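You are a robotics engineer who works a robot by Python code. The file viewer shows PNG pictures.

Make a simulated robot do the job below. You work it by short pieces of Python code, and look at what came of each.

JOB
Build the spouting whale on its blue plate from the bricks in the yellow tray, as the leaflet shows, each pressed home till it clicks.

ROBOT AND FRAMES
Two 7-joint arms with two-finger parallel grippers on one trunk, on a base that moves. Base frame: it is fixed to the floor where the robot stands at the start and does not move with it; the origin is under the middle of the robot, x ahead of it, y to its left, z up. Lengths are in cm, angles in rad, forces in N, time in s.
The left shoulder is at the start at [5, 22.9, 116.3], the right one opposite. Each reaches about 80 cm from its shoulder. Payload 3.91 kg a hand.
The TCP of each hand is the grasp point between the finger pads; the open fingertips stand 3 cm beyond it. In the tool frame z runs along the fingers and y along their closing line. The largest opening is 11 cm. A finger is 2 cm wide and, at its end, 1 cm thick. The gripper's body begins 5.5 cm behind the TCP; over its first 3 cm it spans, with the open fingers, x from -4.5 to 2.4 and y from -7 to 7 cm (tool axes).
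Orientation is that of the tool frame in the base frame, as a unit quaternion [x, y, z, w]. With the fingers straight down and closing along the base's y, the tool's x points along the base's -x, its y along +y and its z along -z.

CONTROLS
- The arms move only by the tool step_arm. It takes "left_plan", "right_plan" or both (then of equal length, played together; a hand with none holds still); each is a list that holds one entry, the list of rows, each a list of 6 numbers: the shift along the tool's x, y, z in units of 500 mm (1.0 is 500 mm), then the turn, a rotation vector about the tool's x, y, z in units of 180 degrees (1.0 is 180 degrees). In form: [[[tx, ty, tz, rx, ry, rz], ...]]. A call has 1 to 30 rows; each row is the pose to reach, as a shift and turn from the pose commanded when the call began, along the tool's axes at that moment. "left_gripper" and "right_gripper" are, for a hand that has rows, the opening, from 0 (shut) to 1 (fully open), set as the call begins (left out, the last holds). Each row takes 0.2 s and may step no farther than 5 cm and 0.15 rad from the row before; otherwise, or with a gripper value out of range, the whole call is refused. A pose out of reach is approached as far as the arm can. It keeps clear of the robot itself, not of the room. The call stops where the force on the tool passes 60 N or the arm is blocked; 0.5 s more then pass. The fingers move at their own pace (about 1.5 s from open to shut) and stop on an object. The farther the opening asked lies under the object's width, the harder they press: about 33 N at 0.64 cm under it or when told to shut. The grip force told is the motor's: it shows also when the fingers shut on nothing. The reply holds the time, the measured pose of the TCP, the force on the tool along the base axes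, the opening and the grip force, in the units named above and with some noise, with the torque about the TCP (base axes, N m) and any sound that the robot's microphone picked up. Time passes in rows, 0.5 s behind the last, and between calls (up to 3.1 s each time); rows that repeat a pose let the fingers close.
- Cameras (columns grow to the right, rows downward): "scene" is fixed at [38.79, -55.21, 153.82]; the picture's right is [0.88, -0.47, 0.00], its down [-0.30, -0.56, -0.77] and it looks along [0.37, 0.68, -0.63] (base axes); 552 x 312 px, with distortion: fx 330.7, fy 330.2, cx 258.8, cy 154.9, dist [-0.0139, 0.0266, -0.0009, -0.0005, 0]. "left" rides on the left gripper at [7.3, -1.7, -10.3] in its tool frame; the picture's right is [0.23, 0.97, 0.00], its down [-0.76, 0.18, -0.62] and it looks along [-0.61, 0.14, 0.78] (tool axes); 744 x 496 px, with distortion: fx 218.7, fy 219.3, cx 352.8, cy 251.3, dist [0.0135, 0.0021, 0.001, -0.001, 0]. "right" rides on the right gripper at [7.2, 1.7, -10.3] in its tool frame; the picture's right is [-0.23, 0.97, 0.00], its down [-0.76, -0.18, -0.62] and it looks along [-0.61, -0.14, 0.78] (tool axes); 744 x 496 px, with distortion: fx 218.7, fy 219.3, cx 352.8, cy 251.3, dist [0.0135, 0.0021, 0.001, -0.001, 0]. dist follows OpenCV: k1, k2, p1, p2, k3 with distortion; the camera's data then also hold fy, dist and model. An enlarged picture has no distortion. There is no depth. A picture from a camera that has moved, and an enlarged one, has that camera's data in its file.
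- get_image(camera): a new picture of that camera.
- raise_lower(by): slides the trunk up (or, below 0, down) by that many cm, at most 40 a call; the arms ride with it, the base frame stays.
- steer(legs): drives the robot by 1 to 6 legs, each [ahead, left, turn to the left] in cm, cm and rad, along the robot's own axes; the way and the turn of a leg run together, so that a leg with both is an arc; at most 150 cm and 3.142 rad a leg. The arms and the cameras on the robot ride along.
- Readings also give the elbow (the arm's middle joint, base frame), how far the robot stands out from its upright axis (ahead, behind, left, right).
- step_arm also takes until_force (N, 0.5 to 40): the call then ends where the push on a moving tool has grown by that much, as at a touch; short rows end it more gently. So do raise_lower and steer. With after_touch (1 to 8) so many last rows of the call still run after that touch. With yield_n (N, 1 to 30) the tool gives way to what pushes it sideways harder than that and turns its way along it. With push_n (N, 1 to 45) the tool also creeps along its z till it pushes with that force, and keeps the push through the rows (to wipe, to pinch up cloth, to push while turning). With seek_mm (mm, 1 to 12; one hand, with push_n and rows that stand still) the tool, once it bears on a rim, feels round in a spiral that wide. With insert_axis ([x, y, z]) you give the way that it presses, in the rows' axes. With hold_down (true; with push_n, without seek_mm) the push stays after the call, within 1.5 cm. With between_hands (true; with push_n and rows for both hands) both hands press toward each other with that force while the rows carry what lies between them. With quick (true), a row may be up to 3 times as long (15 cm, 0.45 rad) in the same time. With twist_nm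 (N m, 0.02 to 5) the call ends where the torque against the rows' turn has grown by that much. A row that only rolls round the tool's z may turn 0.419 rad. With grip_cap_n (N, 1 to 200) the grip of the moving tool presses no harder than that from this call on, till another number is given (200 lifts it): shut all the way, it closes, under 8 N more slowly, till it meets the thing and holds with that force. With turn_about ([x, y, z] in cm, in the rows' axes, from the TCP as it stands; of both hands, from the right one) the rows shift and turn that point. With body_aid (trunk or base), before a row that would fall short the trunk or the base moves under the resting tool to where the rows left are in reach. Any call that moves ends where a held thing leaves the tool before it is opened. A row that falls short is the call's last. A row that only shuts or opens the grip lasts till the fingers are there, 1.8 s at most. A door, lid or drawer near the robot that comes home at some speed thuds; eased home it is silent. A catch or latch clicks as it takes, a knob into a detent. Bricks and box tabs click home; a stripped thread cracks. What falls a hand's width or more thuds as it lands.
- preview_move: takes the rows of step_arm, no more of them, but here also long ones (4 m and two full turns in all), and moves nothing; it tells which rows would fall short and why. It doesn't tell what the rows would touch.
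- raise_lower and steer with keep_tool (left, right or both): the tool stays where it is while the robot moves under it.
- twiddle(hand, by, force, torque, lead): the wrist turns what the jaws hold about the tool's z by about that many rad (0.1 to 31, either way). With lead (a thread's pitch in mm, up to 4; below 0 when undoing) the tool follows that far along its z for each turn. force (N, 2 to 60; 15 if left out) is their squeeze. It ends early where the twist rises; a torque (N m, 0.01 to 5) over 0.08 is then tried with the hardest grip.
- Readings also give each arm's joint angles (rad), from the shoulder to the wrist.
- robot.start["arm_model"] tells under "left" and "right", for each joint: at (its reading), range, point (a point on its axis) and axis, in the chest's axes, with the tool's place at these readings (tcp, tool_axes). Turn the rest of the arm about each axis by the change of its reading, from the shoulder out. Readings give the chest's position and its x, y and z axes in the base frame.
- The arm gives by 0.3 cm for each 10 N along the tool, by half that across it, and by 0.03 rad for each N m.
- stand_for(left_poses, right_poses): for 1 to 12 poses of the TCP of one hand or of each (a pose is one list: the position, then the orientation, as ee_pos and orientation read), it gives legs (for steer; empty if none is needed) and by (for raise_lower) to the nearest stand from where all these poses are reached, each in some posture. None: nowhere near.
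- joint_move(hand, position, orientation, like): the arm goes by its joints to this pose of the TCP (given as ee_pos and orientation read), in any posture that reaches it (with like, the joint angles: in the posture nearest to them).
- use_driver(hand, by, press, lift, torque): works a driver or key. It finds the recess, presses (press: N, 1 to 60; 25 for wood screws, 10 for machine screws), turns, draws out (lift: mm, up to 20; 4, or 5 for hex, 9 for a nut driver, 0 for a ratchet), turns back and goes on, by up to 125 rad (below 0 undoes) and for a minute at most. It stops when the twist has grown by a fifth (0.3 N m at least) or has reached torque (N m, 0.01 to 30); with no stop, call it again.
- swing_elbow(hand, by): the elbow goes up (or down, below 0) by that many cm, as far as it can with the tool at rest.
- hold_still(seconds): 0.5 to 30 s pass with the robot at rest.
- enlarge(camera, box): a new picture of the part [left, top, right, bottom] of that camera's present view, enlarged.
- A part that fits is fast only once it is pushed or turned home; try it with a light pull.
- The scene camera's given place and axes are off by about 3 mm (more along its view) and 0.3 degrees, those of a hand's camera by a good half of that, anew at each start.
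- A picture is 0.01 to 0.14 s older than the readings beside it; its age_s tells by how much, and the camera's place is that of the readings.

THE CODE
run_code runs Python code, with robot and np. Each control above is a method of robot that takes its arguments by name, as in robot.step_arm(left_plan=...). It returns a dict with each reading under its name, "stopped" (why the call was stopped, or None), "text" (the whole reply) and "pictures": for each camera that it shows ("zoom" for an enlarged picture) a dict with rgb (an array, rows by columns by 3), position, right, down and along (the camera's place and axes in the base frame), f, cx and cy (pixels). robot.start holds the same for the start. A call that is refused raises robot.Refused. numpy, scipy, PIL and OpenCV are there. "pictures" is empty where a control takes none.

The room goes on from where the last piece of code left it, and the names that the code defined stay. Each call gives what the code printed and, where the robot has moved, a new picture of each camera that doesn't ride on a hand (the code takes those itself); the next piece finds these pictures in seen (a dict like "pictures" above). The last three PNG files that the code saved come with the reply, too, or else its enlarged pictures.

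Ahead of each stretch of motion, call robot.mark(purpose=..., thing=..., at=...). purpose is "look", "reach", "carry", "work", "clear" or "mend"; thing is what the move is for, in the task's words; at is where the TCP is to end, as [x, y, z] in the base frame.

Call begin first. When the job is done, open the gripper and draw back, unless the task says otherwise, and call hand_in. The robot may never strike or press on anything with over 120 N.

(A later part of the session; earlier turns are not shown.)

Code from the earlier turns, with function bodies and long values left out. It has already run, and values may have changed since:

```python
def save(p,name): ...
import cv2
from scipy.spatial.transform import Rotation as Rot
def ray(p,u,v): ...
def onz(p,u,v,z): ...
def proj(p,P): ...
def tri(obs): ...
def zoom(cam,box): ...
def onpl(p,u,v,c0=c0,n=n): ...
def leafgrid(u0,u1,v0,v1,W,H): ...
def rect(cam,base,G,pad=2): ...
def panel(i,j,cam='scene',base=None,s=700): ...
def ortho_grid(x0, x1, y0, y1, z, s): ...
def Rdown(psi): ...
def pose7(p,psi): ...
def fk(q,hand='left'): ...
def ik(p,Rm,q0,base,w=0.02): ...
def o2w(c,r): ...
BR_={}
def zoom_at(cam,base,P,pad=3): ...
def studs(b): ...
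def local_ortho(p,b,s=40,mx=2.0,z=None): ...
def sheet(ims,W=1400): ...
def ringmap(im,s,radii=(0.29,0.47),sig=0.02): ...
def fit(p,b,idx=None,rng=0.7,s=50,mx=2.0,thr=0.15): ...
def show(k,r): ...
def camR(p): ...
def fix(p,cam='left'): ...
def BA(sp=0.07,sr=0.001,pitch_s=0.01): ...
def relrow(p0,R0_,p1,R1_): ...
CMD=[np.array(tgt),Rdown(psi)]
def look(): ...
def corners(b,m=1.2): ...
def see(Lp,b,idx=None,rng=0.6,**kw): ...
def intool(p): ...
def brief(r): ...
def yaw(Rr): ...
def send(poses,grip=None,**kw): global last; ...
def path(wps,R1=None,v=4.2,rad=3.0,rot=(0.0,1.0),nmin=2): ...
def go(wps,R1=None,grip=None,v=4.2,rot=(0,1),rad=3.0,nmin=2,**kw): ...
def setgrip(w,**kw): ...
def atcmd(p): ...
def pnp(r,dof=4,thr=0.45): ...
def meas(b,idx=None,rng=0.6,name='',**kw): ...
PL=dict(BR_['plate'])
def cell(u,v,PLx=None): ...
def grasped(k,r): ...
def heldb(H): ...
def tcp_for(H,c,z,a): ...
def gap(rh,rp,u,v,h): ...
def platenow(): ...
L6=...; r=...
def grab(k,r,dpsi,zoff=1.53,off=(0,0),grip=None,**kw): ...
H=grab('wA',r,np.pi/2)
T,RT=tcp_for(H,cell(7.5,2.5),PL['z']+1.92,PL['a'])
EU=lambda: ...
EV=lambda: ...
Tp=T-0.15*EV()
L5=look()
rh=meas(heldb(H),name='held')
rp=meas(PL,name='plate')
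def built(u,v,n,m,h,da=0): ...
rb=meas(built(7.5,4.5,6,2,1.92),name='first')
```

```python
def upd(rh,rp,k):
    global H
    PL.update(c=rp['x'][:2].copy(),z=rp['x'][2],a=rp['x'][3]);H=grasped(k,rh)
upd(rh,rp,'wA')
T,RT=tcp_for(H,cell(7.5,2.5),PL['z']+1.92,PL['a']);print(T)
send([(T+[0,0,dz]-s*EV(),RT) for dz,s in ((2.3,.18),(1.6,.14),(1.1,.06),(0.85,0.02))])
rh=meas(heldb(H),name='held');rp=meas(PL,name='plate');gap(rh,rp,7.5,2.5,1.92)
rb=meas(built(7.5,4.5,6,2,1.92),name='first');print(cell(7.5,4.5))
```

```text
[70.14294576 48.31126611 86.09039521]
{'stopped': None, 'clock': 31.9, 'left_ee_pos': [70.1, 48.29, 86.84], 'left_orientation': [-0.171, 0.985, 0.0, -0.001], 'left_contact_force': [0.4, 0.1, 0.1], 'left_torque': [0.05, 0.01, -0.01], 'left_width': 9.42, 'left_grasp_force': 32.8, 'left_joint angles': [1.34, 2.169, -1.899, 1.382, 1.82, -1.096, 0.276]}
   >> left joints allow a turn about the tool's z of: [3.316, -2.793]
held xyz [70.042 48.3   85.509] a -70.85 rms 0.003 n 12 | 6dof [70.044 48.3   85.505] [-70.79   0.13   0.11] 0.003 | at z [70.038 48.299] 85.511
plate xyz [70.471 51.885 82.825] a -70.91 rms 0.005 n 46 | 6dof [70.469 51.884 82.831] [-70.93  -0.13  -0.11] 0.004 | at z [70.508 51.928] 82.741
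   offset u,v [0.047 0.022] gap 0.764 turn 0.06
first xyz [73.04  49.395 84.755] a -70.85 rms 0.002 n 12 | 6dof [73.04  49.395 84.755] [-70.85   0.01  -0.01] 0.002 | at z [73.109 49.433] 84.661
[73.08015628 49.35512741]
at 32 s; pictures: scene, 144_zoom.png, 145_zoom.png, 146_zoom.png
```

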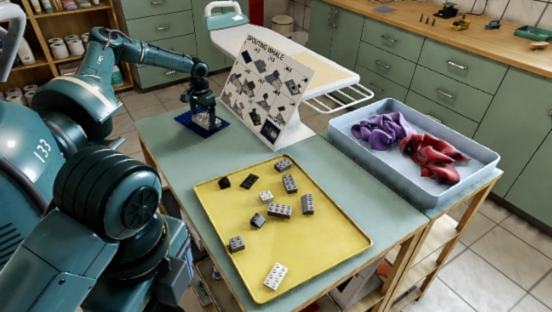

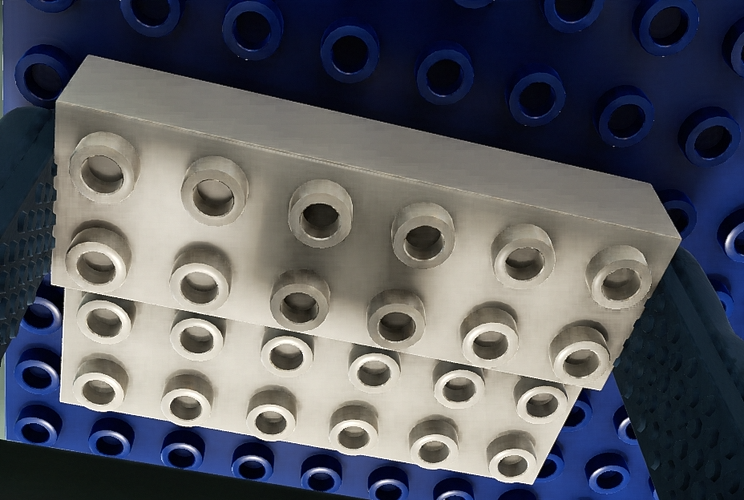

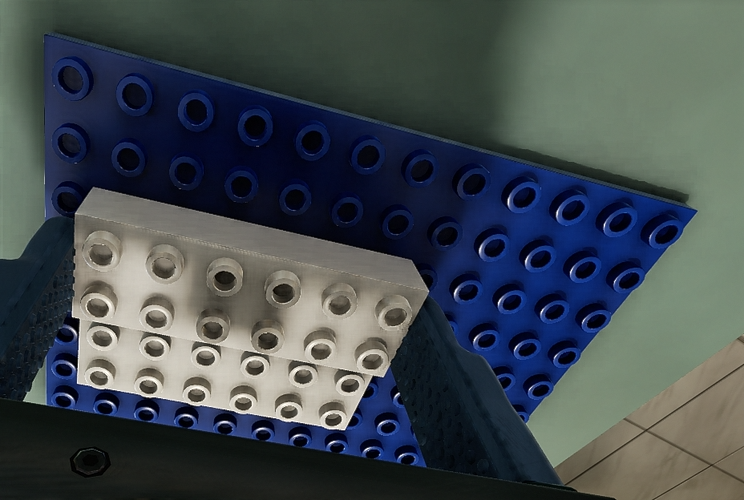

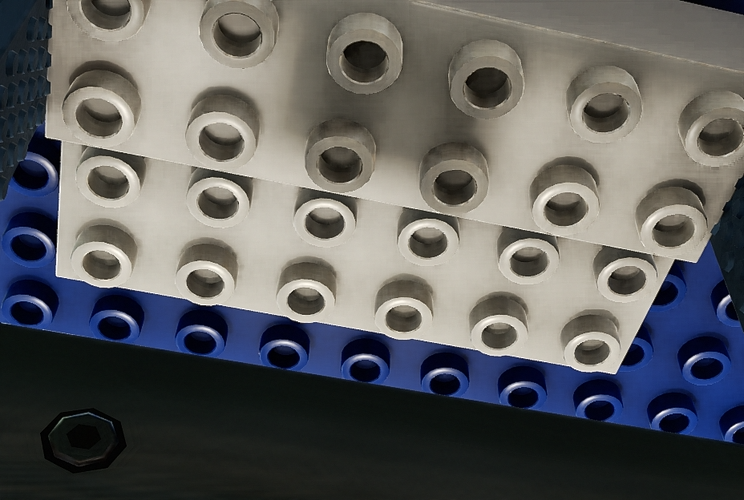

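```python
def press(k,u,v,h,da,depth,name):
    global T,RT,rh,rp
    T,RT=tcp_for(H,cell(u,v),PL['z']+h,PL['a']+da)
    robot.mark(purpose='work',thing=name,at=T.tolist())
    dzs=[0.6,0.42,0.25]+list(np.linspace(0.25,-depth,int(np.ceil((depth+.25)/0.3))+1)[1:])
    r=send([(T+[0,0,dz],RT) for dz in dzs])
    rh=meas(heldb(H),name='held');rp=meas(platenow(),name='plate');gap(rh,rp,u,v,h)
    return 'click' in r['text'],rh['x'][2]-rp['x'][2]-h
upd(rh,rp,'wA')
ck,g=press('wA',7.5,2.5,1.92,0,1.45,'second white 2x6 brick');print(ck,g)
save(rp['p'],'a.png')
```

```text
{'stopped': None, 'clock': 33.9, 'left_ee_pos': [70.14, 48.32, 86.09], 'left_orientation': [-0.173, 0.985, 0.001, 0.002], 'left_contact_force': [-2.2, 0.1, 33.6], 'left_torque': [0.01, 0.14, -0.08], 'left_width': 9.43, 'left_grasp_force': 32.8, 'left_joint angles': [1.384, 2.157, -1.944, 1.36, 1.808, -1.08, 0.271]}
   >> left joints allow a turn about the tool's z of: [3.142, -2.793]
   >> heard: click
held xyz [70.003 48.34  83.302] a -70.87 rms 0.003 n 12 | 6dof [70.003 48.34  83.301] [-70.89   0.19  -0.03] 0.003 | at z [70.006 48.338] 83.295
plate xyz [70.437 51.869 81.412] a -70.85 rms 0.007 n 36 | 6dof [70.435 51.866 81.401] [-70.86  -0.42  -0.07] 0.003 | at z [70.404 51.836] 81.461
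   offset u,v [-0.008  0.033] gap -0.03 turn -0.02
True -0.030432940113440665
at 34 s; pictures: scene, a.png
```

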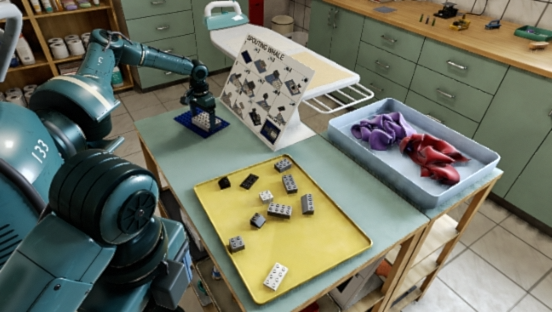

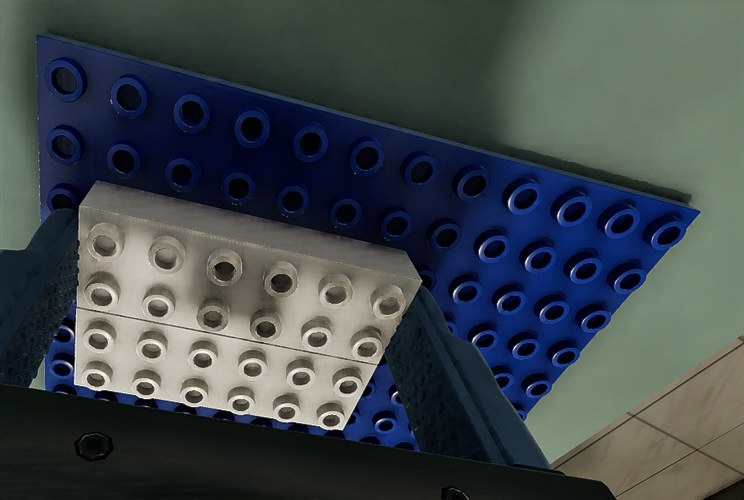

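```python
def ease(u,v,h):
    global rh,rp
    send([(T+[0,0,dz],RT) for dz in (0.4*(CMD[0][2]-T[2]),0.1)])
    rh=meas(heldb(H),name='held');rp=meas(dict(PL,z=PL['z']+0.1),name='plate');gap(rh,rp,u,v,h)
    PL.update(c=rp['x'][:2].copy(),a=rp['x'][3])
    return rh['x'][2]-rp['x'][2]-h
def reach(k,dpsi,grip,name,zc=93.0,off=(0,0),dz=2.4,zoff=1.53):
    b=BR_[k];G=np.array([*b['c'],b['z']+zoff])+Rot.from_euler('z',b['a']).apply([*off,0])
    robot.mark(purpose='reach',thing=name,at=G.tolist())
    go([[*CMD[0][:2],zc],[*G[:2],92.5],G+[0,0,dz]],Rdown(b['a']+dpsi),grip=grip,rot=(0.1,0.85))
    return meas(b,name=k)
g=ease(7.5,2.5,1.92);assert g<0.06
robot.mark(purpose='clear',thing='second white 2x6 brick',at=(T+[0,0,2.5]).tolist())
send([(T+[0,0,dz],RT) for dz in (0.03,0.03,0.03,0.9,2.5)],11)
r=reach('g23',0,5.0,'grey 2x3 brick')
L6=look();save(L6,'l.png');sheet([r['vis']]).save('a.png')
```

```text
{'stopped': None, 'clock': 34.9, 'left_ee_pos': [70.15, 48.26, 86.42], 'left_orientation': [-0.172, 0.985, -0.002, 0.0], 'left_contact_force': [-0.4, -0.5, -2.2], 'left_torque': [-0.04, 0.02, 0.02], 'left_width': 9.43, 'left_grasp_force': 32.8, 'left_joint angles': [1.368, 2.168, -1.923, 1.379, 1.806, -1.091, 0.279]}
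   >> left joints allow a turn about the tool's z of: [3.316, -2.793]
held xyz [70.004 48.339 84.849] a -70.89 rms 0.003 n 12 | 6dof [70.005 48.34  84.848] [-70.91   0.22  -0.03] 0.003 | at z [70.006 48.338] 84.845
plate xyz [70.436 51.864 82.956] a -70.86 rms 0.008 n 37 | 6dof [70.433 51.86  82.947] [-70.87  -0.41  -0.07] 0.005 | at z [70.434 51.872] 82.925
   offset u,v [-0.012  0.037] gap -0.027 turn -0.03
{'stopped': None, 'clock': 36.6, 'left_ee_pos': [70.03, 48.34, 88.66], 'left_orientation': [-0.172, 0.985, -0.001, -0.001], 'left_contact_force': [0.0, -0.4, 0.0], 'left_torque': [-0.03, -0.02, 0.01], 'left_width': 10.98, 'left_grasp_force': 0.0, 'left_joint angles': [1.333, 2.196, -1.845, 1.401, 1.806, -1.143, 0.281]}
   >> left joints allow a turn about the tool's z of: [3.316, -2.793]
{'stopped': None, 'clock': 39.9, 'left_ee_pos': [84.23, 13.2, 88.44], 'left_orientation': [-0.07, 0.998, -0.001, 0.0], 'left_contact_force': [-0.4, -0.1, -0.6], 'left_torque': [0.01, -0.03, 0.02], 'left_width': 4.96, 'left_grasp_force': 0.0, 'left_joint angles': [1.143, 1.422, -1.36, 1.363, 1.555, -1.347, 0.883]}
   >> left joints allow a turn about the tool's z of: [3.84, -2.094]
g23 xyz [84.08  13.337 84.465] a 7.83 rms 0.001 n 6 | 6dof [84.077 13.335 84.473] [7.87 0.26 0.11] 0.001 | at z [84.072 13.334] 84.488
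at 40 s; pictures: scene, l.png, a.png
```

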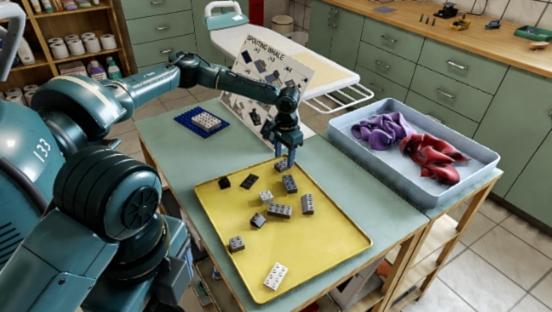

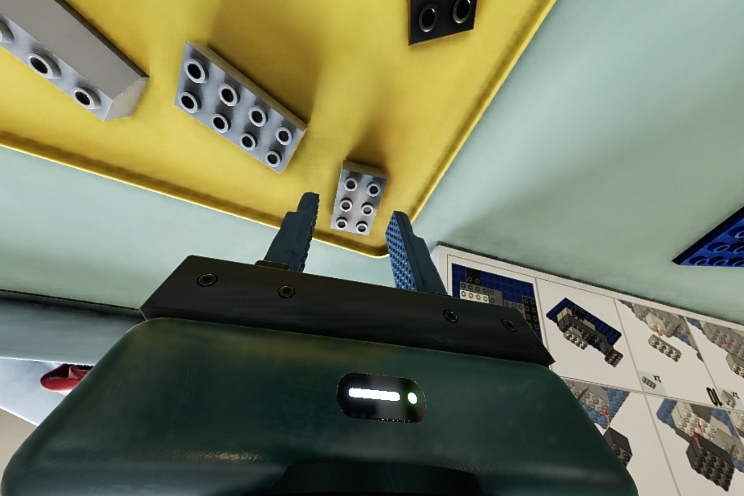

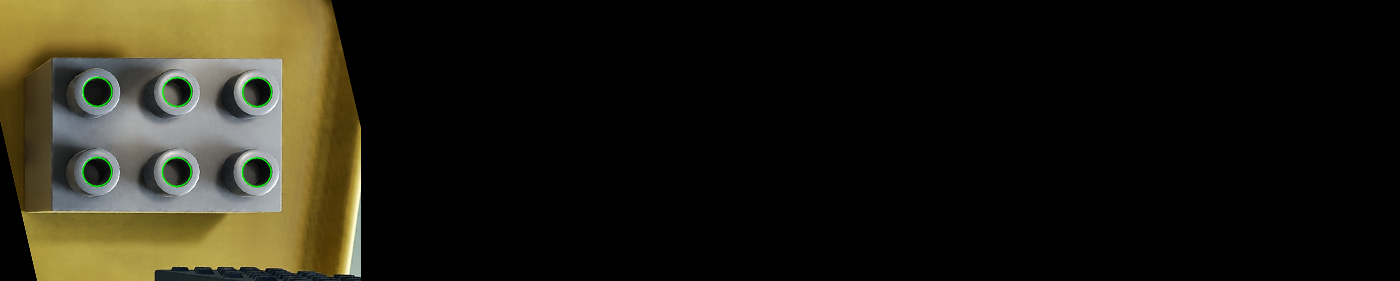

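```python
print([onz(atcmd(L6),*q,z).round(1) for q,z in (((418,196),82.17),((428,200),83.2))])
H=grab('g23',r,0,grip=4.4)
def carry(k,u,v,h,da,name,side=(0,0),zc=93.5,dz=0.95):
    global T,RT,rh,rp
    T,RT=tcp_for(H,cell(u,v),PL['z']+h,PL['a']+da);print(T.round(2),np.degrees(yaw(RT)))
    robot.mark(purpose='carry',thing=name,at=T.tolist())
    Tp=T+side[0]*EU()+side[1]*EV()
    ps=path([[*CMD[0][:2],93],[*Tp[:2],zc],Tp+[0,0,dz+0.25]],RT,rot=(0.08,0.85))
    send(ps+[(Tp+[0,0,dz],RT)])
    rh=meas(heldb(H),name='held');rp=meas(PL,name='plate');gap(rh,rp,u,v,h)
    sheet([look()['rgb'],rh['vis'],rp['vis']],1400).save('a.png')
carry('g23',3,3.5,1.92,0,'grey 2x3 brick',side=(-0.35,0))
```

```text
[array([82.4, 18. , 82.2]), array([82.1, 18.4, 83.2])]
{'stopped': None, 'clock': 40.8, 'left_ee_pos': [84.14, 13.33, 85.9], 'left_orientation': [-0.07, 0.998, -0.001, 0.0], 'left_contact_force': [-0.3, -0.3, -0.5], 'left_torque': [0.02, 0.03, -0.03], 'left_width': 4.36, 'left_grasp_force': 0.0, 'left_joint angles': [1.096, 1.405, -1.377, 1.344, 1.56, -1.283, 0.878]}
   >> left joints allow a turn about the tool's z of: [3.84, -2.094]
{'stopped': None, 'clock': 41.6, 'left_ee_pos': [84.16, 13.38, 85.91], 'left_orientation': [-0.069, 0.998, -0.002, 0.0], 'left_contact_force': [0.0, 0.5, -1.1], 'left_torque': [-0.04, -0.01, 0.01], 'left_width': 3.02, 'left_grasp_force': 32.8, 'left_joint angles': [1.096, 1.405, -1.377, 1.342, 1.56, -1.283, 0.871]}
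   >> left_mean force: [0.49, 0.14, 0.01]
   >> left joints allow a turn about the tool's z of: [3.84, -2.094]
held xyz [84.134 13.364 84.486] a 7.99 rms 0.002 n 6 | 6dof [84.14  13.366 84.476] [ 8.02  0.33 -0.1 ] 0.002 | at z [84.148 13.366] 84.465
{'k': 'g23', 't': array([-0.05714519,  0.01938567,  1.50941228]), 'da': np.float64(0.0027569728259796145)}
[69.09 55.69 86.25] -71.01547015528344
{'stopped': None, 'clock': 45.6, 'left_ee_pos': [69.03, 56.09, 87.25], 'left_orientation': [0.581, 0.814, 0.001, 0.001], 'left_contact_force': [-0.2, 1.0, 0.5], 'left_torque': [-0.01, 0.01, 0.0], 'left_width': 3.02, 'left_grasp_force': 32.8, 'left_joint angles': [1.494, 2.176, -1.962, 1.093, 1.829, -1.19, -1.574]}
   >> left joints allow a turn about the tool's z of: [1.396, -4.887]
held xyz [68.997 55.988 85.717] a -70.95 rms 0.009 n 6 | 6dof [69.014 55.963 85.668] [-71.02  -0.05  -0.57] 0.008 | at z [69.009 55.973] 85.695
plate xyz [70.341 51.672 82.833] a -70.51 rms 0.008 n 32 | 6dof [70.339 51.673 82.82 ] [-70.55  -0.22   0.16] 0.007 | at z [70.347 51.662] 82.825
   offset u,v [-0.517  0.173] gap 0.964 turn -0.45
at 46 s; pictures: scene, a.png
```

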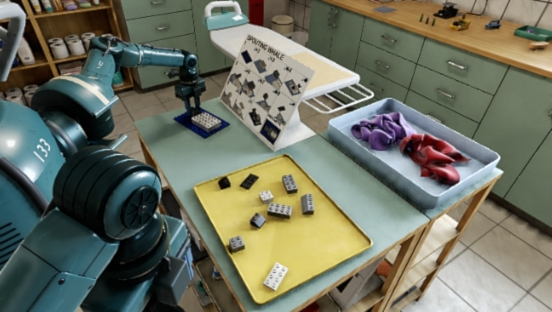

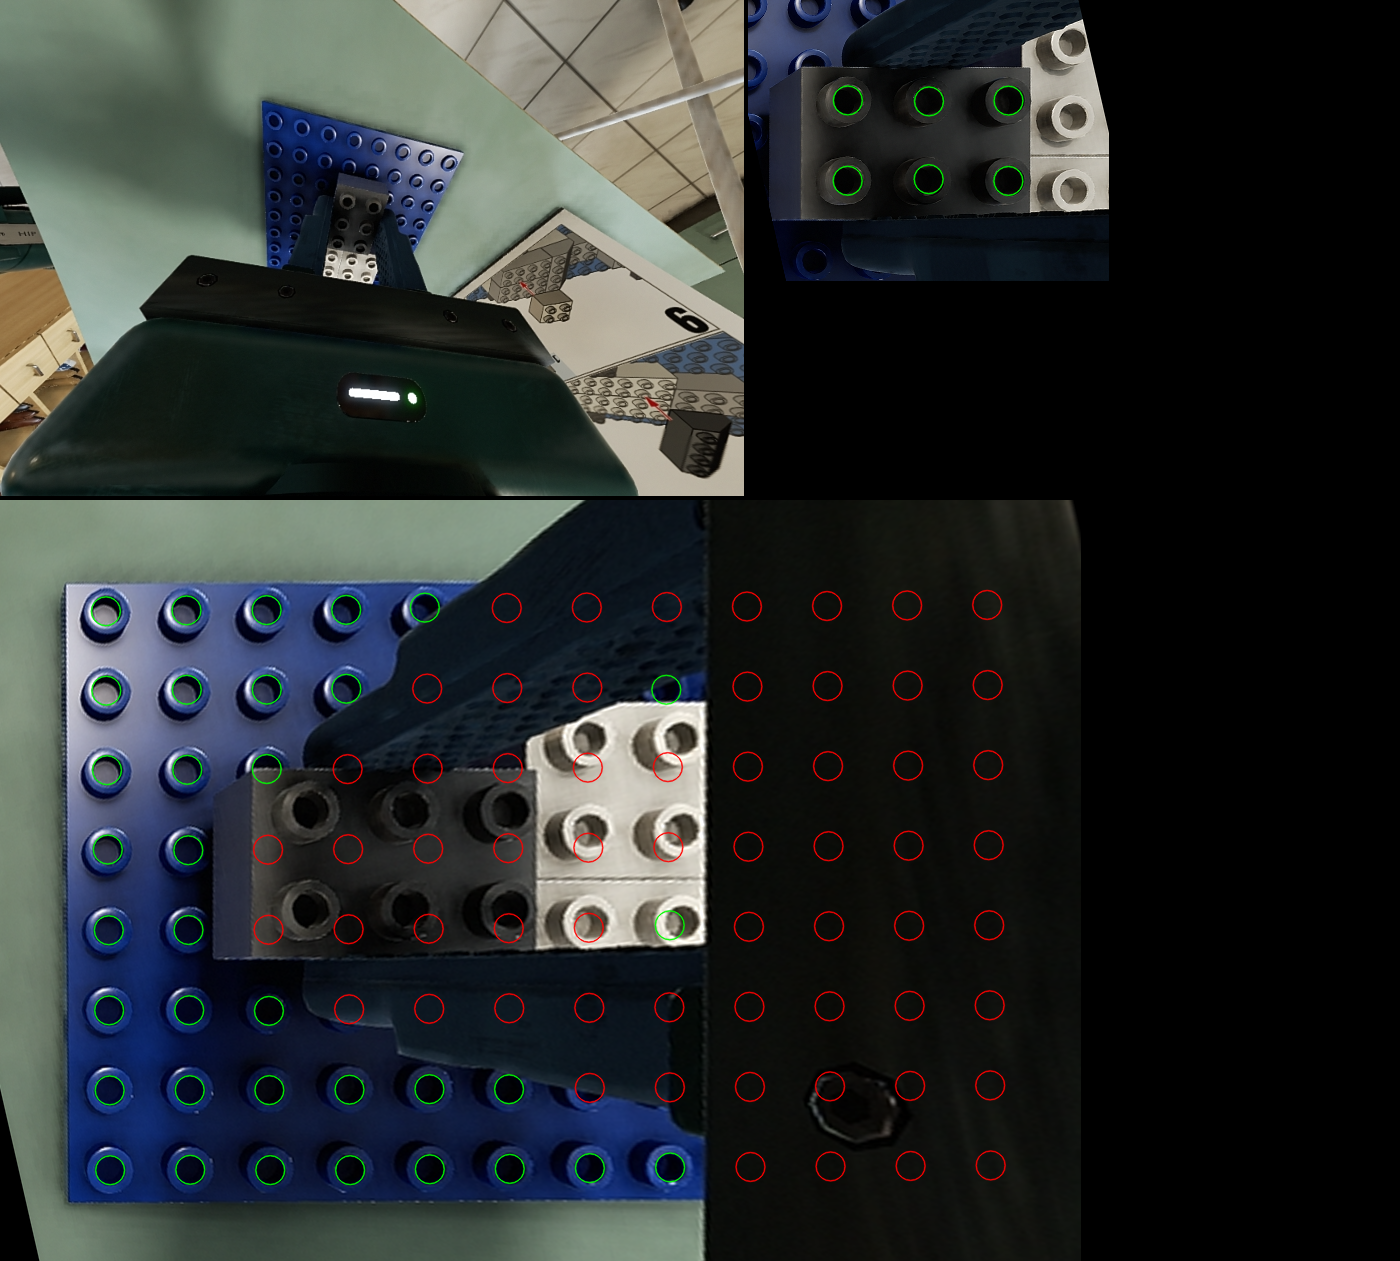

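```python
def offs(u,v):
    P=dict(c=rp['x'][:2],a=rp['x'][3]);return np.linalg.norm(rh['x'][:2]-cell(u,v,P))
def align(k,u,v,h,da,side=(0,0),dz=0.68):
    global T,RT,rh,rp
    upd(rh,rp,k);T,RT=tcp_for(H,cell(u,v),PL['z']+h,PL['a']+da)
    P=T+side[0]*EU()+side[1]*EV()+[0,0,dz]
    send([(0.4*CMD[0]+0.6*P,RT),(P,RT)])
    rh=meas(heldb(H),name='held');rp=meas(PL,name='plate');gap(rh,rp,u,v,h);upd(rh,rp,k)
    return offs(u,v)
o=align('g23',3,3.5,1.92,0,side=(-0.04,0));assert o<0.15
ck,g=press('g23',3,3.5,1.92,0,0.85,'grey 2x3 brick');print(ck,g)
save(rp['p'],'a.png')
```

```text
{'stopped': None, 'clock': 46.5, 'left_ee_pos': [69.05, 55.46, 86.97], 'left_orientation': [0.577, 0.817, 0.002, 0.0], 'left_contact_force': [-0.5, -0.1, -0.9], 'left_torque': [0.01, 0.01, 0.01], 'left_width': 3.02, 'left_grasp_force': 32.7, 'left_joint angles': [1.492, 2.178, -1.965, 1.114, 1.826, -1.18, -1.548]}
   >> left joints allow a turn about the tool's z of: [1.396, -4.887]
held xyz [69.001 55.474 85.416] a -70.48 rms 0.009 n 6 | 6dof [69.023 55.44  85.351] [-70.53   0.19  -0.74] 0.008 | at z [68.993 55.48 ] 85.433
plate xyz [70.275 51.651 82.802] a -70.62 rms 0.008 n 33 | 6dof [70.273 51.651 82.791] [-70.69  -0.31   0.12] 0.007 | at z [70.265 51.671] 82.833
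   offset u,v [-0.029  0.067] gap 0.694 turn 0.15
{'stopped': None, 'clock': 48.1, 'left_ee_pos': [68.93, 55.4, 86.61], 'left_orientation': [0.576, 0.817, 0.004, 0.001], 'left_contact_force': [0.8, 1.1, 30.3], 'left_torque': [-0.09, 0.13, -0.03], 'left_width': 3.02, 'left_grasp_force': 32.9, 'left_joint angles': [1.511, 2.173, -1.99, 1.101, 1.827, -1.169, -1.552]}
   >> left joints allow a turn about the tool's z of: [1.396, -4.887]
held xyz [68.946 55.426 83.878] a -70.65 rms 0.009 n 6 | 6dof [68.969 55.393 83.812] [-70.73   0.02  -0.76] 0.008 | at z [68.948 55.424] 83.872
plate xyz [70.332 51.643 81.564] a -70.89 rms 0.01 n 32 | 6dof [70.33  51.644 81.545] [-71.03  -0.59   0.2 ] 0.006 | at z [70.336 51.647] 81.568
   offset u,v [-0.028 -0.071] gap 0.394 turn 0.23
False 0.3935542013785085
at 48 s; pictures: scene, a.png
```

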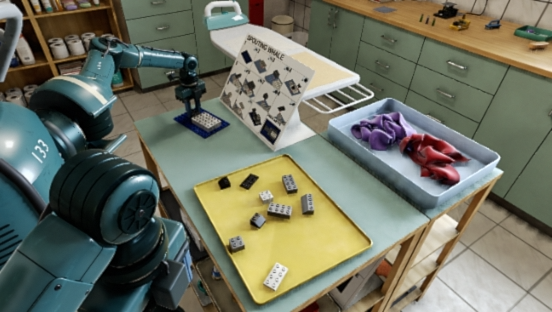

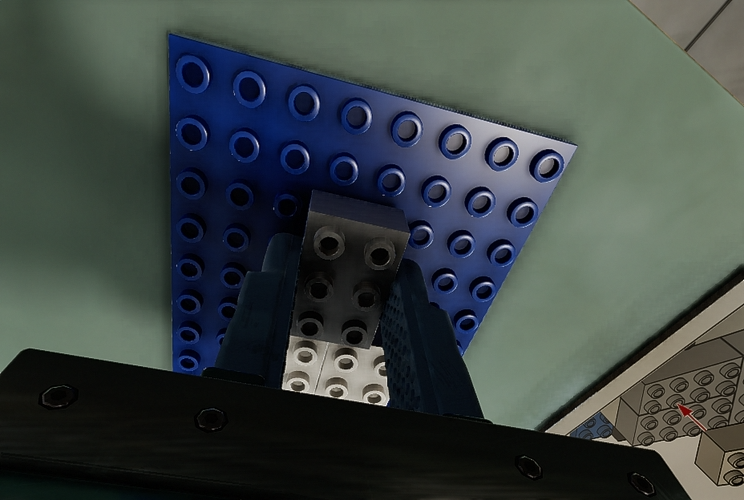

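```python
T=T+0.03*EU()+0.08*EV();RT=Rdown(yaw(RT)-np.radians(0.15))
send([(T+[0,0,dz],RT) for dz in (0.1,0.48,0.48,0.35,0.25)])
rh=meas(heldb(H),name='held');rp=meas(platenow(),name='plate');gap(rh,rp,3,3.5,1.92)
save(rh['p'],'a.png')
```

```text
{'stopped': None, 'clock': 49.4, 'left_ee_pos': [69.09, 55.5, 86.51], 'left_orientation': [0.579, 0.815, -0.001, -0.002], 'left_contact_force': [1.2, -0.4, 1.9], 'left_torque': [-0.01, -0.02, 0.0], 'left_width': 3.02, 'left_grasp_force': 33.5, 'left_joint angles': [1.504, 2.169, -1.981, 1.103, 1.827, -1.182, -1.557]}
   >> left joints allow a turn about the tool's z of: [1.396, -4.887]
held xyz [69.031 55.424 84.978] a -70.82 rms 0.009 n 6 | 6dof [69.053 55.392 84.915] [-70.89  -0.    -0.73] 0.008 | at z [69.033 55.422] 84.972
plate xyz [70.331 51.666 82.713] a -70.86 rms 0.007 n 33 | 6dof [70.331 51.668 82.703] [-70.84   0.03   0.18] 0.006 | at z [70.314 51.703] 82.768
   offset u,v [0.023 0.004] gap 0.345 turn 0.04
at 49 s; pictures: scene, a.png
```

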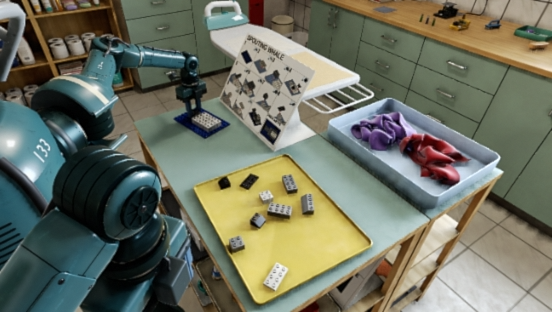

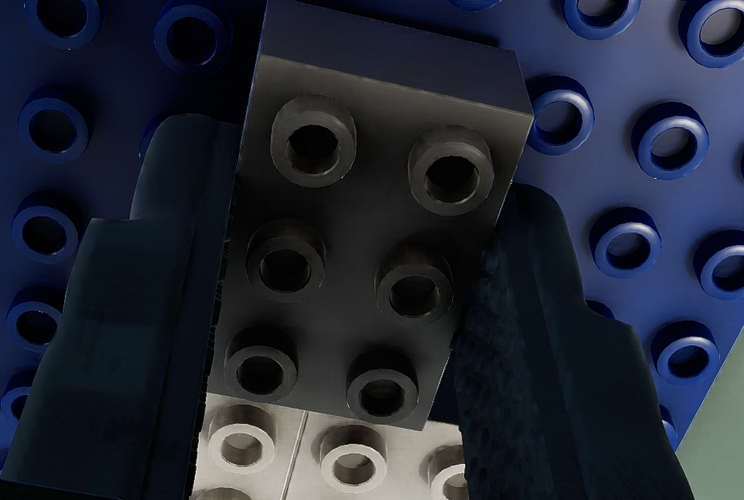

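```python
def push(u,v,h,depth):
    global rh,rp
    d0=CMD[0][2]-T[2];dzs=np.linspace(d0,-depth,int(np.ceil((depth+d0)/0.3))+1)[1:]
    r=send([(T+[0,0,dz],RT) for dz in dzs])
    rh=meas(heldb(H),name='held');rp=meas(platenow(),name='plate');gap(rh,rp,u,v,h);save(rp['p'],'a.png')
    return 'click' in r['text'],rh['x'][2]-rp['x'][2]-h
print(push(3,3.5,1.92,0.85))
```

```text
{'stopped': None, 'clock': 50.5, 'left_ee_pos': [68.99, 55.47, 86.21], 'left_orientation': [0.578, 0.816, 0.001, -0.001], 'left_contact_force': [0.2, 1.8, 20.0], 'left_torque': [-0.01, -0.03, -0.06], 'left_width': 3.02, 'left_grasp_force': 33.5, 'left_joint angles': [1.52, 2.162, -2.002, 1.089, 1.829, -1.173, -1.562]}
   >> left joints allow a turn about the tool's z of: [1.396, -4.887]
   >> heard: click
held xyz [69.028 55.429 83.89 ] a -70.84 rms 0.01 n 6 | 6dof [69.061 55.379 83.791] [-70.97  -0.12  -1.15] 0.008 | at z [69.033 55.422] 83.872
plate xyz [70.332 51.662 81.971] a -70.85 rms 0.007 n 33 | 6dof [70.33  51.664 81.958] [-70.88  -0.15   0.21] 0.007 | at z [70.327 51.66 ] 81.968
   offset u,v [0.014 0.004] gap -0.001 turn 0.01
(True, np.float64(-0.000928870066344345))
at 51 s; pictures: scene, a.png
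```

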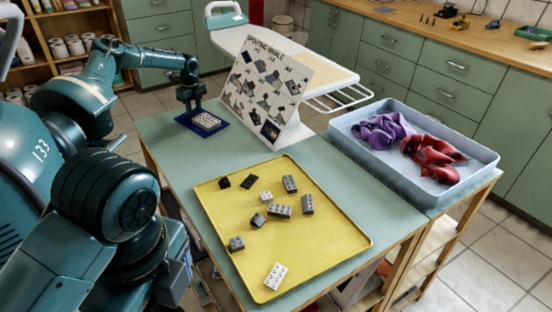

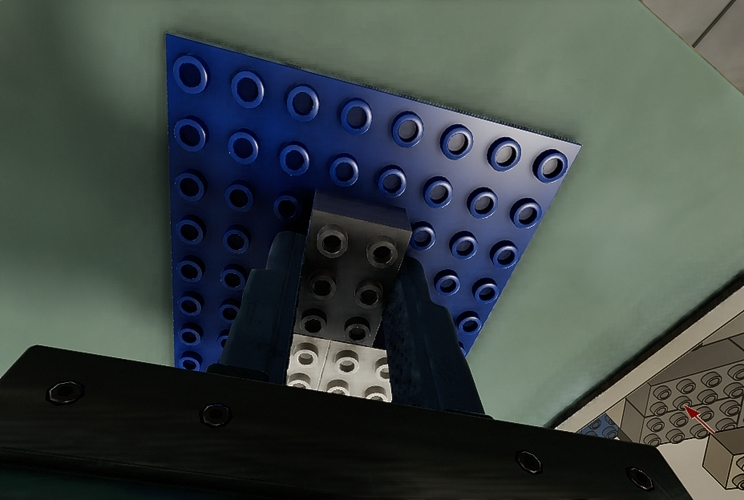

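```python
def letgo(w,name):
    robot.mark(purpose='clear',thing=name,at=(T+[0,0,3]).tolist())
    send([(T+[0,0,0.0],RT)],w)
g=ease(3,3.5,1.92);assert g<0.06
letgo(4.6,'grey 2x3 brick')
r=reach('kA',-np.pi/2,5.0,'black slope brick',off=(0,-0.7),zoff=1.42)
rr=meas(BR_['gB'],name='gB');rr=meas(BR_['g22'],name='g22')
L6=look();sheet([L6['rgb'],r['vis'],r['p']['rgb']],1500).save('a.png')
```

```text
{'stopped': None, 'clock': 51.4, 'left_ee_pos': [69.04, 55.47, 86.34], 'left_orientation': [0.579, 0.815, 0.0, -0.002], 'left_contact_force': [0.1, 0.3, -0.9], 'left_torque': [0.02, 0.03, 0.01], 'left_width': 3.02, 'left_grasp_force': 32.9, 'left_joint angles': [1.51, 2.168, -1.99, 1.101, 1.826, -1.176, -1.555]}
   >> left joints allow a turn about the tool's z of: [1.396, -4.887]
held xyz [69.026 55.432 84.847] a -70.87 rms 0.01 n 6 | 6dof [69.056 55.386 84.756] [-70.99  -0.11  -1.06] 0.008 | at z [69.031 55.411] 84.822
plate xyz [70.329 51.664 82.919] a -70.85 rms 0.007 n 33 | 6dof [70.328 51.665 82.906] [-70.88  -0.16   0.2 ] 0.006 | at z [70.343 51.659] 82.902
   offset u,v [0.013 0.004] gap 0.009 turn -0.02
{'stopped': None, 'clock': 52.1, 'left_ee_pos': [69.03, 55.48, 86.35], 'left_orientation': [0.579, 0.815, -0.001, 0.002], 'left_contact_force': [-0.3, 0.7, 0.1], 'left_torque': [-0.03, 0.03, -0.04], 'left_width': 4.64, 'left_grasp_force': 0.1, 'left_joint angles': [1.513, 2.173, -1.99, 1.103, 1.827, -1.173, -1.56]}
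   >> left joints allow a turn about the tool's z of: [1.396, -4.887]
{'stopped': None, 'clock': 56.5, 'left_ee_pos': [66.38, -3.08, 88.29], 'left_orientation': [0.502, 0.865, 0.002, 0.001], 'left_contact_force': [0.5, -1.2, -0.2], 'left_torque': [0.0, 0.02, -0.02], 'left_width': 5.05, 'left_grasp_force': 0.1, 'left_joint angles': [1.194, 1.234, -1.429, 1.972, 1.368, -1.422, 0.496]}
   >> left joints allow a turn about the tool's z of: [3.491, -2.443]
kA xyz [66.005 -2.281 84.45 ] a 30.11 rms 0.0 n 2 | 6dof [66.004 -2.28  84.454] [30.05 -0.    0.14] 0.0 | at z [65.992 -2.273] 84.488
gB xyz [73.324 -2.769 84.488] a -42.65 rms 0.0 n 1 | 6dof [73.389 -2.731 84.488] [-40.95   0.     0.  ] 0.0 | at z [73.341 -2.713] 84.488
g22 xyz [58.115 -7.221 84.554] a -94.35 rms 0.003 n 4 | 6dof [58.103 -7.259 84.498] [-94.35  -0.21  -0.8 ] 0.0 | at z [58.1   -7.261] 84.488
at 56 s; pictures: scene, a.png
```

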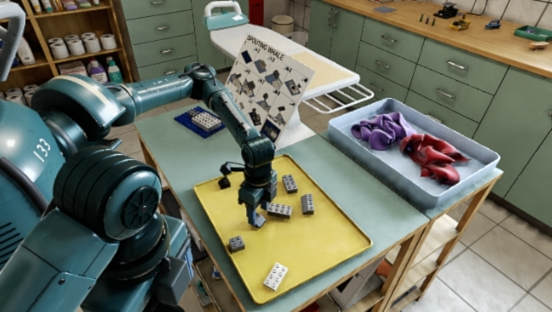

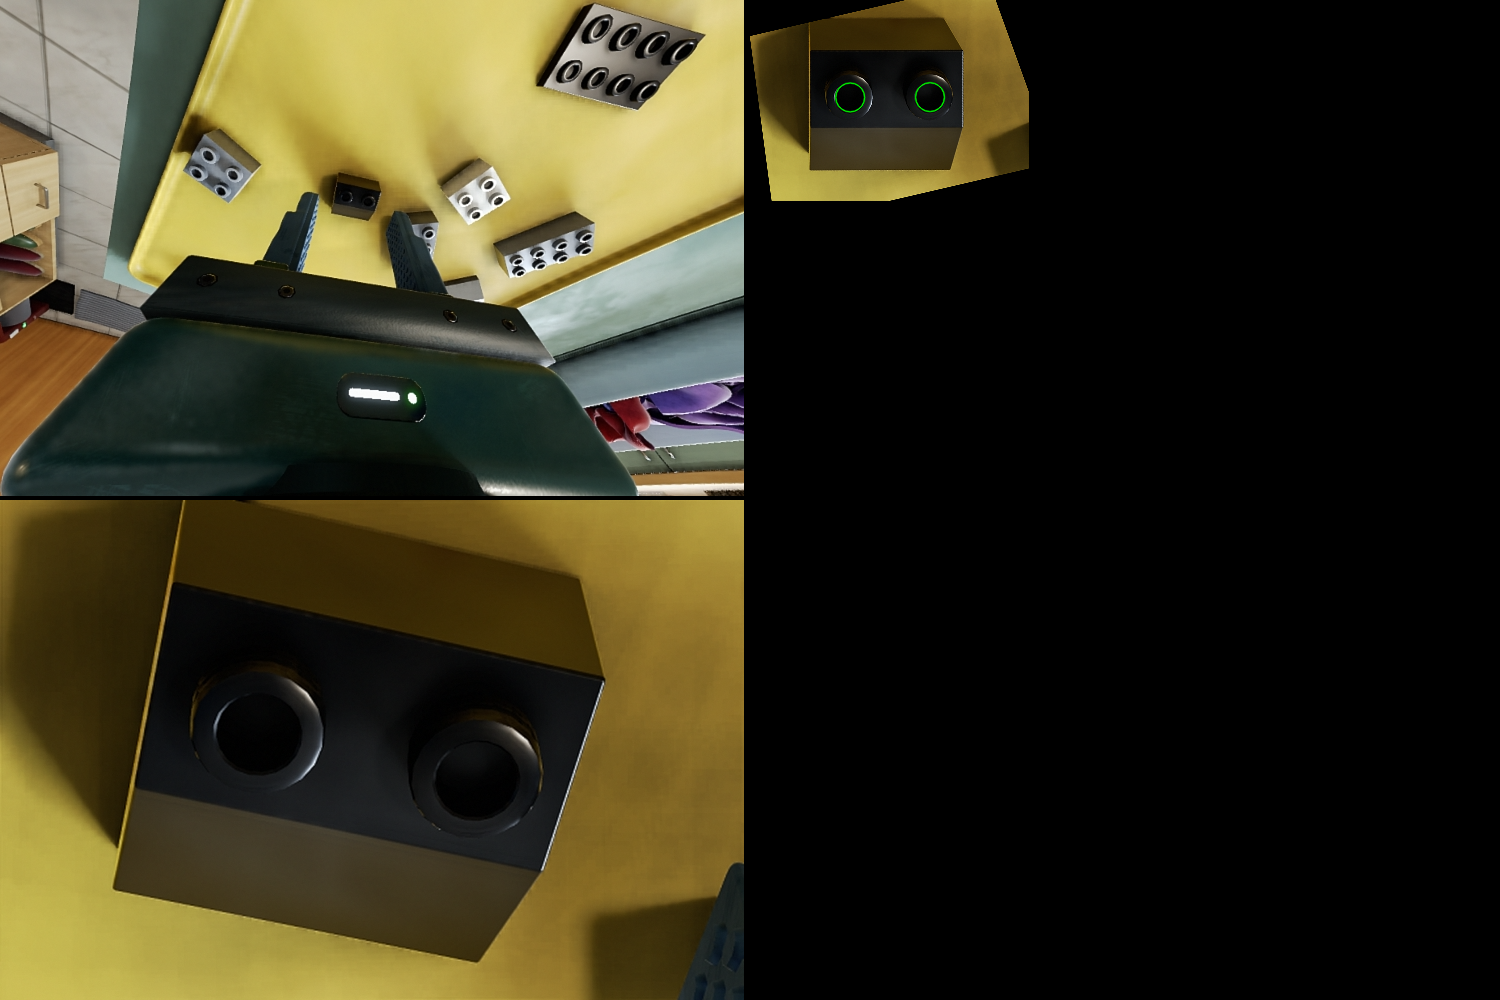

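```python
r['x'][2]=84.48
H=grab('kA',r,-np.pi/2,zoff=1.42,off=(0,-0.7));H0=dict(H)
def wire(p,b,kind='brick',h=1.92,gam=0.5):
    hu=b['n']*.8-.02;hv=b['m']*.8-.02
    prof=[(hv,0),(-hv,0),(-hv-1.6,-1.58),(-hv-1.6,-h),(hv,-h)] if kind=='slope' else [(hv,0),(-hv,0),(-hv,-h),(hv,-h)]
    Rz=Rot.from_euler('z',b['a']);o=np.array([*b['c'],b['z']-.4]);im=(255*(p['rgb']/255.)**gam).astype(np.uint8).copy()
    A=[proj(p,o+Rz.apply([[s*hu,y,z] for y,z in prof])) for s in(-1,1)]
    for q in A: cv2.polylines(im,[(q*16).astype(np.int32)],True,(0,255,0),1,cv2.LINE_AA,4)
    for a_,b_ in zip(*A): cv2.polylines(im,[(np.array([a_,b_])*16).astype(np.int32)],False,(0,255,0),1,cv2.LINE_AA,4)
    t=np.linspace(0,2*np.pi,30)
    for s in studs(b): cv2.polylines(im,[(proj(p,s+.29*np.c_[np.cos(t),np.sin(t),0*t])*16).astype(np.int32)],True,(255,0,0),1,cv2.LINE_AA,4)
    return im
zh=atcmd(zoom('left',[300,160,420,270]));w1=wire(zh,heldb(H),'slope')
carry('kA',8.5,6,1.92,np.pi,'black slope brick',side=(0,0.35))
zh=atcmd(zoom('left',[300,160,420,270]));sheet([w1,wire(zh,heldb(H),'slope')],1500).save('b.png');print(heldb(H))
```

```text
{'stopped': None, 'clock': 57.4, 'left_ee_pos': [66.4, -2.87, 85.85], 'left_orientation': [0.499, 0.867, 0.002, 0.001], 'left_contact_force': [-0.6, -0.6, 0.0], 'left_torque': [-0.02, 0.01, -0.01], 'left_width': 5.05, 'left_grasp_force': 0.0, 'left_joint angles': [1.147, 1.22, -1.45, 1.946, 1.326, -1.368, 0.503]}
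   >> left joints allow a turn about the tool's z of: [3.491, -2.443]
{'stopped': None, 'clock': 58.2, 'left_ee_pos': [66.41, -2.89, 85.87], 'left_orientation': [0.499, 0.867, 0.002, 0.001], 'left_contact_force': [-0.2, 0.2, -0.5], 'left_torque': [0.04, 0.01, 0.02], 'left_width': 3.04, 'left_grasp_force': 32.8, 'left_joint angles': [1.147, 1.22, -1.45, 1.946, 1.326, -1.368, 0.503]}
   >> left_mean force: [-0.01, 0.11, 0.09]
   >> left joints allow a turn about the tool's z of: [3.491, -2.443]
held xyz [66.074 -2.28  84.366] a 30.69 rms 0.001 n 2 | 6dof [66.069 -2.274 84.379] [30.46  0.    0.42] 0.001 | at z [66.033 -2.23 ] 84.48
{'k': 'kA', 't': array([0.66652842, 0.06055986, 1.53397266]), 'da': np.float64(1.5808149586504245)}
[76.33 48.6  86.26] 18.57735750281817
{'stopped': None, 'clock': 62.6, 'left_ee_pos': [76.63, 48.82, 87.08], 'left_orientation': [-0.161, 0.987, -0.001, 0.001], 'left_contact_force': [0.5, 0.1, -0.5], 'left_torque': [0.01, 0.03, -0.02], 'left_width': 3.07, 'left_grasp_force': 33.2, 'left_joint angles': [1.344, 1.951, -1.904, 1.07, 1.932, -1.143, 0.15]}
   >> left joints allow a turn about the tool's z of: [3.142, -2.967]
held xyz [75.981 48.52  85.742] a 108.49 rms 0.001 n 2 | 6dof [75.984 48.522 85.735] [108.63   0.    -0.25] 0.0 | at z [76.007 48.544] 85.672
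plate xyz [70.43  51.756 82.888] a -70.77 rms 0.009 n 50 | 6dof [70.438 51.755 82.884] [-70.71  -0.36   0.11] 0.005 | at z [70.43  51.797] 82.802
   offset u,v [0.084 0.175] gap 0.934 turn -0.74
{'c': array([76.01338471, 48.55656377]), 'a': np.float64(1.9050510133946734), 'n': 2, 'm': 1, 'z': np.float64(85.67182476227877)}
at 63 s; pictures: scene, a.png, b.png
```

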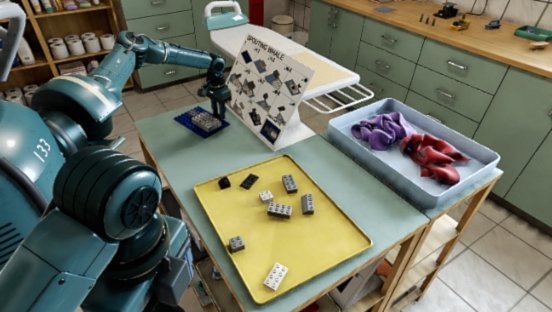

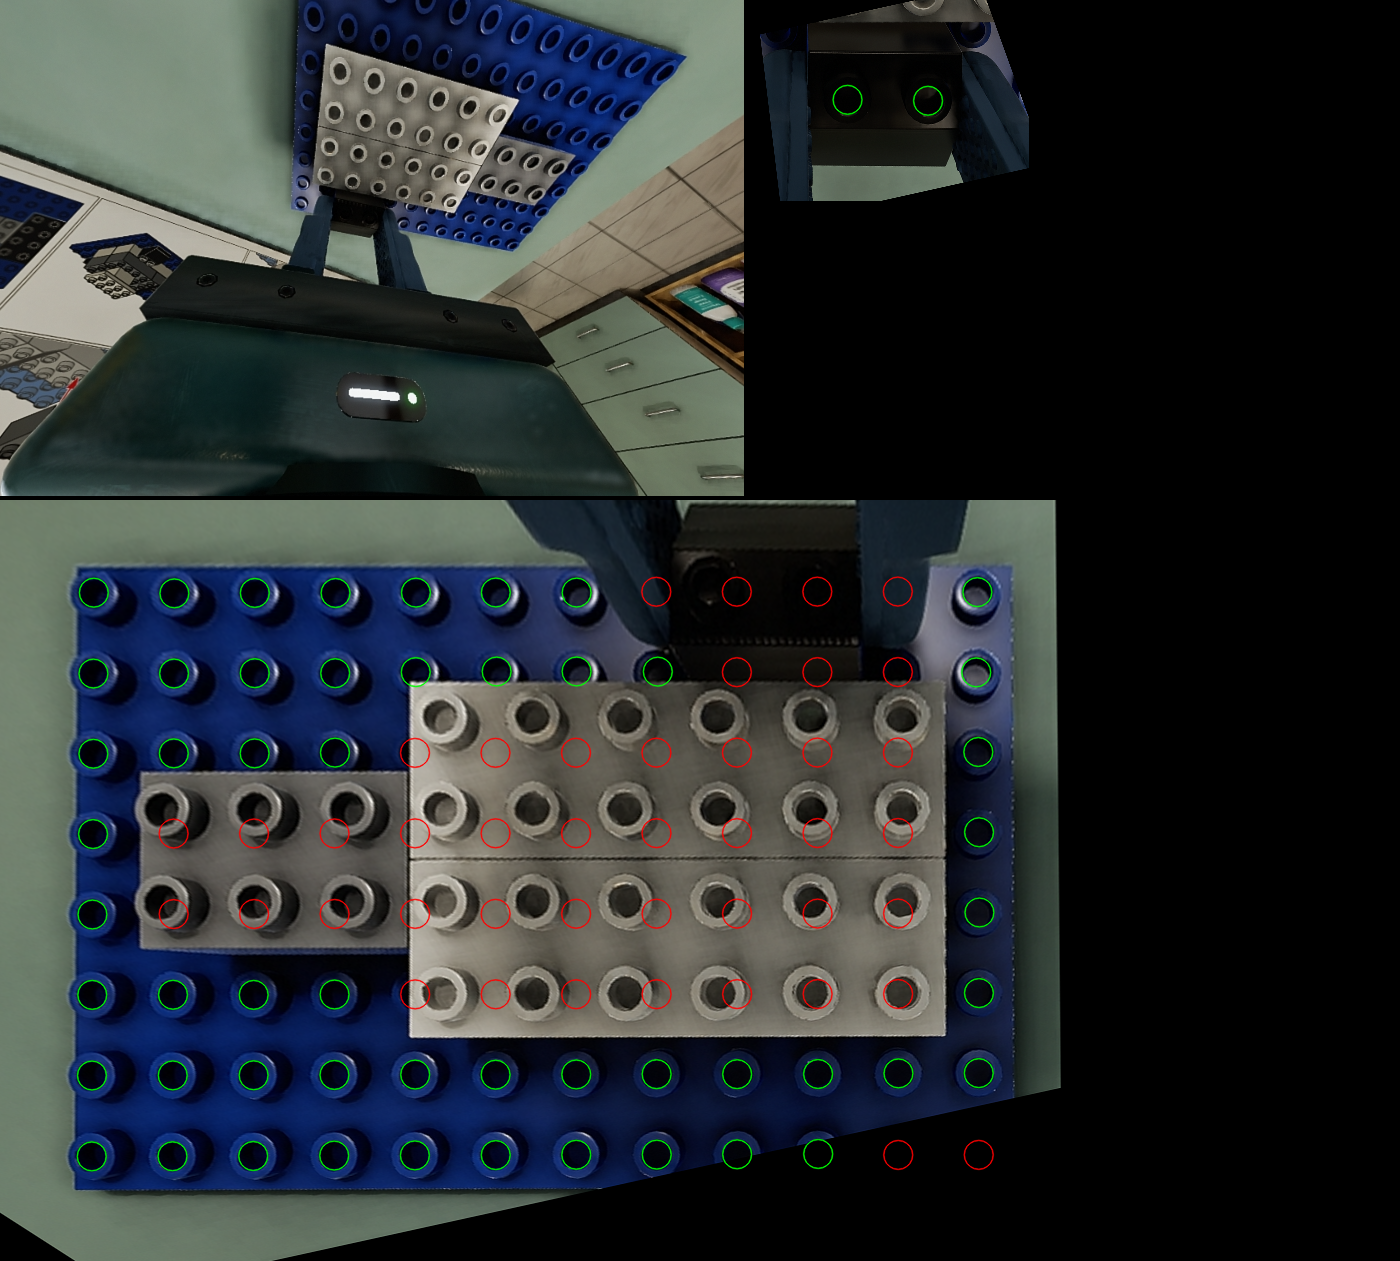

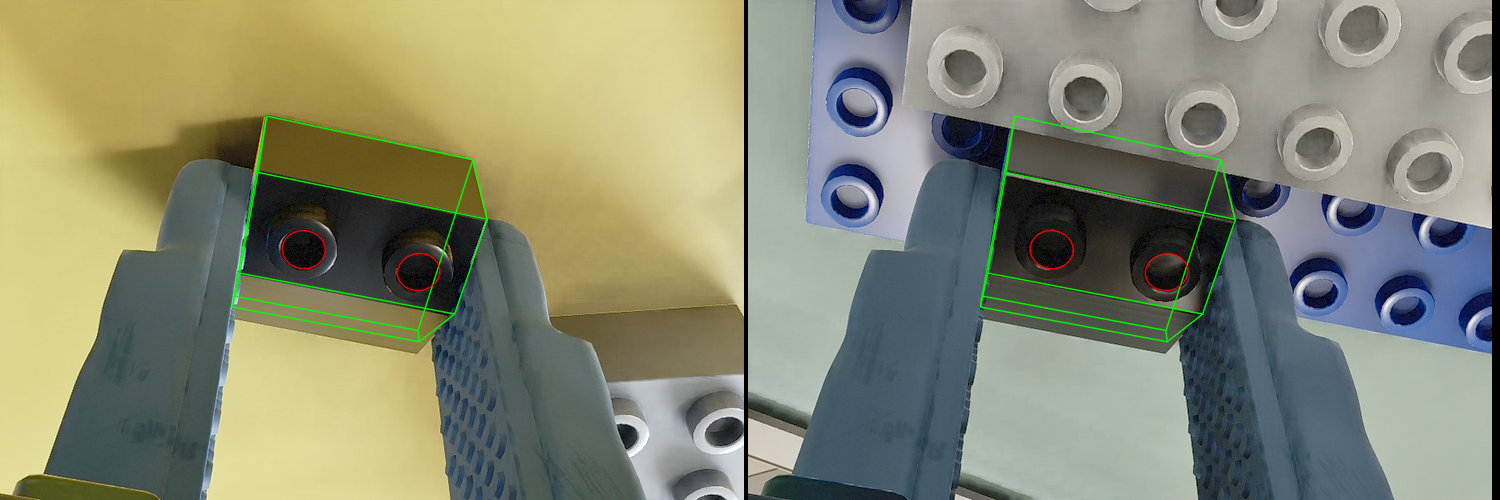

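```python
FIXH=True
H=dict(k='kA',t=np.array([0.72,0.035,1.44]),da=np.pi/2)
def both(u,v,h,loaded=False):
    global rh,rp,H
    rh=meas(heldb(H),name='held')
    if FIXH:
        b=heldb(H);print('   in-hand',grasped(H['k'],rh)['t'].round(3));rh['x']=np.r_[b['c'],b['z'],b['a']]
    else: H=grasped(H['k'],rh)
    rp=meas(platenow() if loaded else PL,name='plate');gap(rh,rp,u,v,h)
    d=rh['x'][:2]-cell(u,v,dict(c=rp['x'][:2],a=rp['x'][3]))
    return np.r_[d,0],rh['x'][2]-rp['x'][2]-h
def setdown(u,v,h,da,side=(0,0)):
    global T,RT
    PL.update(c=rp['x'][:2].copy(),z=rp['x'][2],a=rp['x'][3]);T,RT=tcp_for(H,cell(u,v),PL['z']+h,PL['a']+da)
    P=T+side[0]*EU()+side[1]*EV()
    send([(0.3*CMD[0]+0.7*(P+[0,0,.8]),RT),(P+[0,0,.68],RT),(P+[0,0,.58],RT)])
    d,g=both(u,v,h)
    PL.update(c=rp['x'][:2].copy(),z=rp['x'][2],a=rp['x'][3]);T=CMD[0]-0.7*d-[0,0,g]
    send([(T+[0,0,dz],RT) for dz in (0.5,0.4,0.22)])
    return both(u,v,h)
d,g=setdown(8.5,6,1.92,np.pi,side=(0,0.02))
if np.linalg.norm(d)<0.055:
    robot.mark(purpose='work',thing='black slope brick',at=T.tolist());print(push(8.5,6,1.92,0.6))
```

```text
{'stopped': None, 'clock': 63.5, 'left_ee_pos': [76.5, 48.77, 86.86], 'left_orientation': [-0.165, 0.986, -0.002, 0.0], 'left_contact_force': [0.9, 0.9, -0.5], 'left_torque': [0.0, 0.01, 0.02], 'left_width': 3.07, 'left_grasp_force': 33.2, 'left_joint angles': [1.347, 1.953, -1.915, 1.073, 1.937, -1.134, 0.159]}
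   >> left joints allow a turn about the tool's z of: [3.142, -2.967]
held xyz [75.839 48.552 85.388] a 111.65 rms 0.0 n 1 | 6dof [75.819 48.545 85.388] [110.12   0.     0.  ] 0.0 | at z [75.807 48.547] 85.388
   in-hand [0.688 0.028 1.44 ]
plate xyz [70.403 51.774 82.785] a -70.72 rms 0.01 n 51 | 6dof [70.411 51.772 82.783] [-70.67  -0.38   0.09] 0.005 | at z [70.4   51.724] 82.888
   offset u,v [0.029 0.036] gap 0.684 turn -0.04
{'stopped': None, 'clock': 64.3, 'left_ee_pos': [76.43, 48.78, 86.54], 'left_orientation': [-0.165, 0.986, -0.001, 0.001], 'left_contact_force': [1.0, 0.9, 2.5], 'left_torque': [-0.02, 0.0, 0.02], 'left_width': 3.07, 'left_grasp_force': 33.0, 'left_joint angles': [1.354, 1.946, -1.936, 1.066, 1.944, -1.122, 0.155]}
   >> left joints allow a turn about the tool's z of: [3.142, -2.967]
held xyz [75.767 48.547 84.939] a 108.98 rms 0.0 n 2 | 6dof [75.768 48.547 84.938] [109.01  -0.    -0.05] 0.0 | at z [75.777 48.559] 84.925
   in-hand [0.733 0.026 1.426]
plate xyz [70.385 51.731 82.759] a -70.82 rms 0.01 n 48 | 6dof [70.394 51.728 82.757] [-70.76  -0.41   0.08] 0.005 | at z [70.385 51.717] 82.785
   offset u,v [-0.033  0.051] gap 0.246 turn 0.06
at 64 s; pictures: scene, 205_zoom.png, 207_zoom.png, 208_zoom.png
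```

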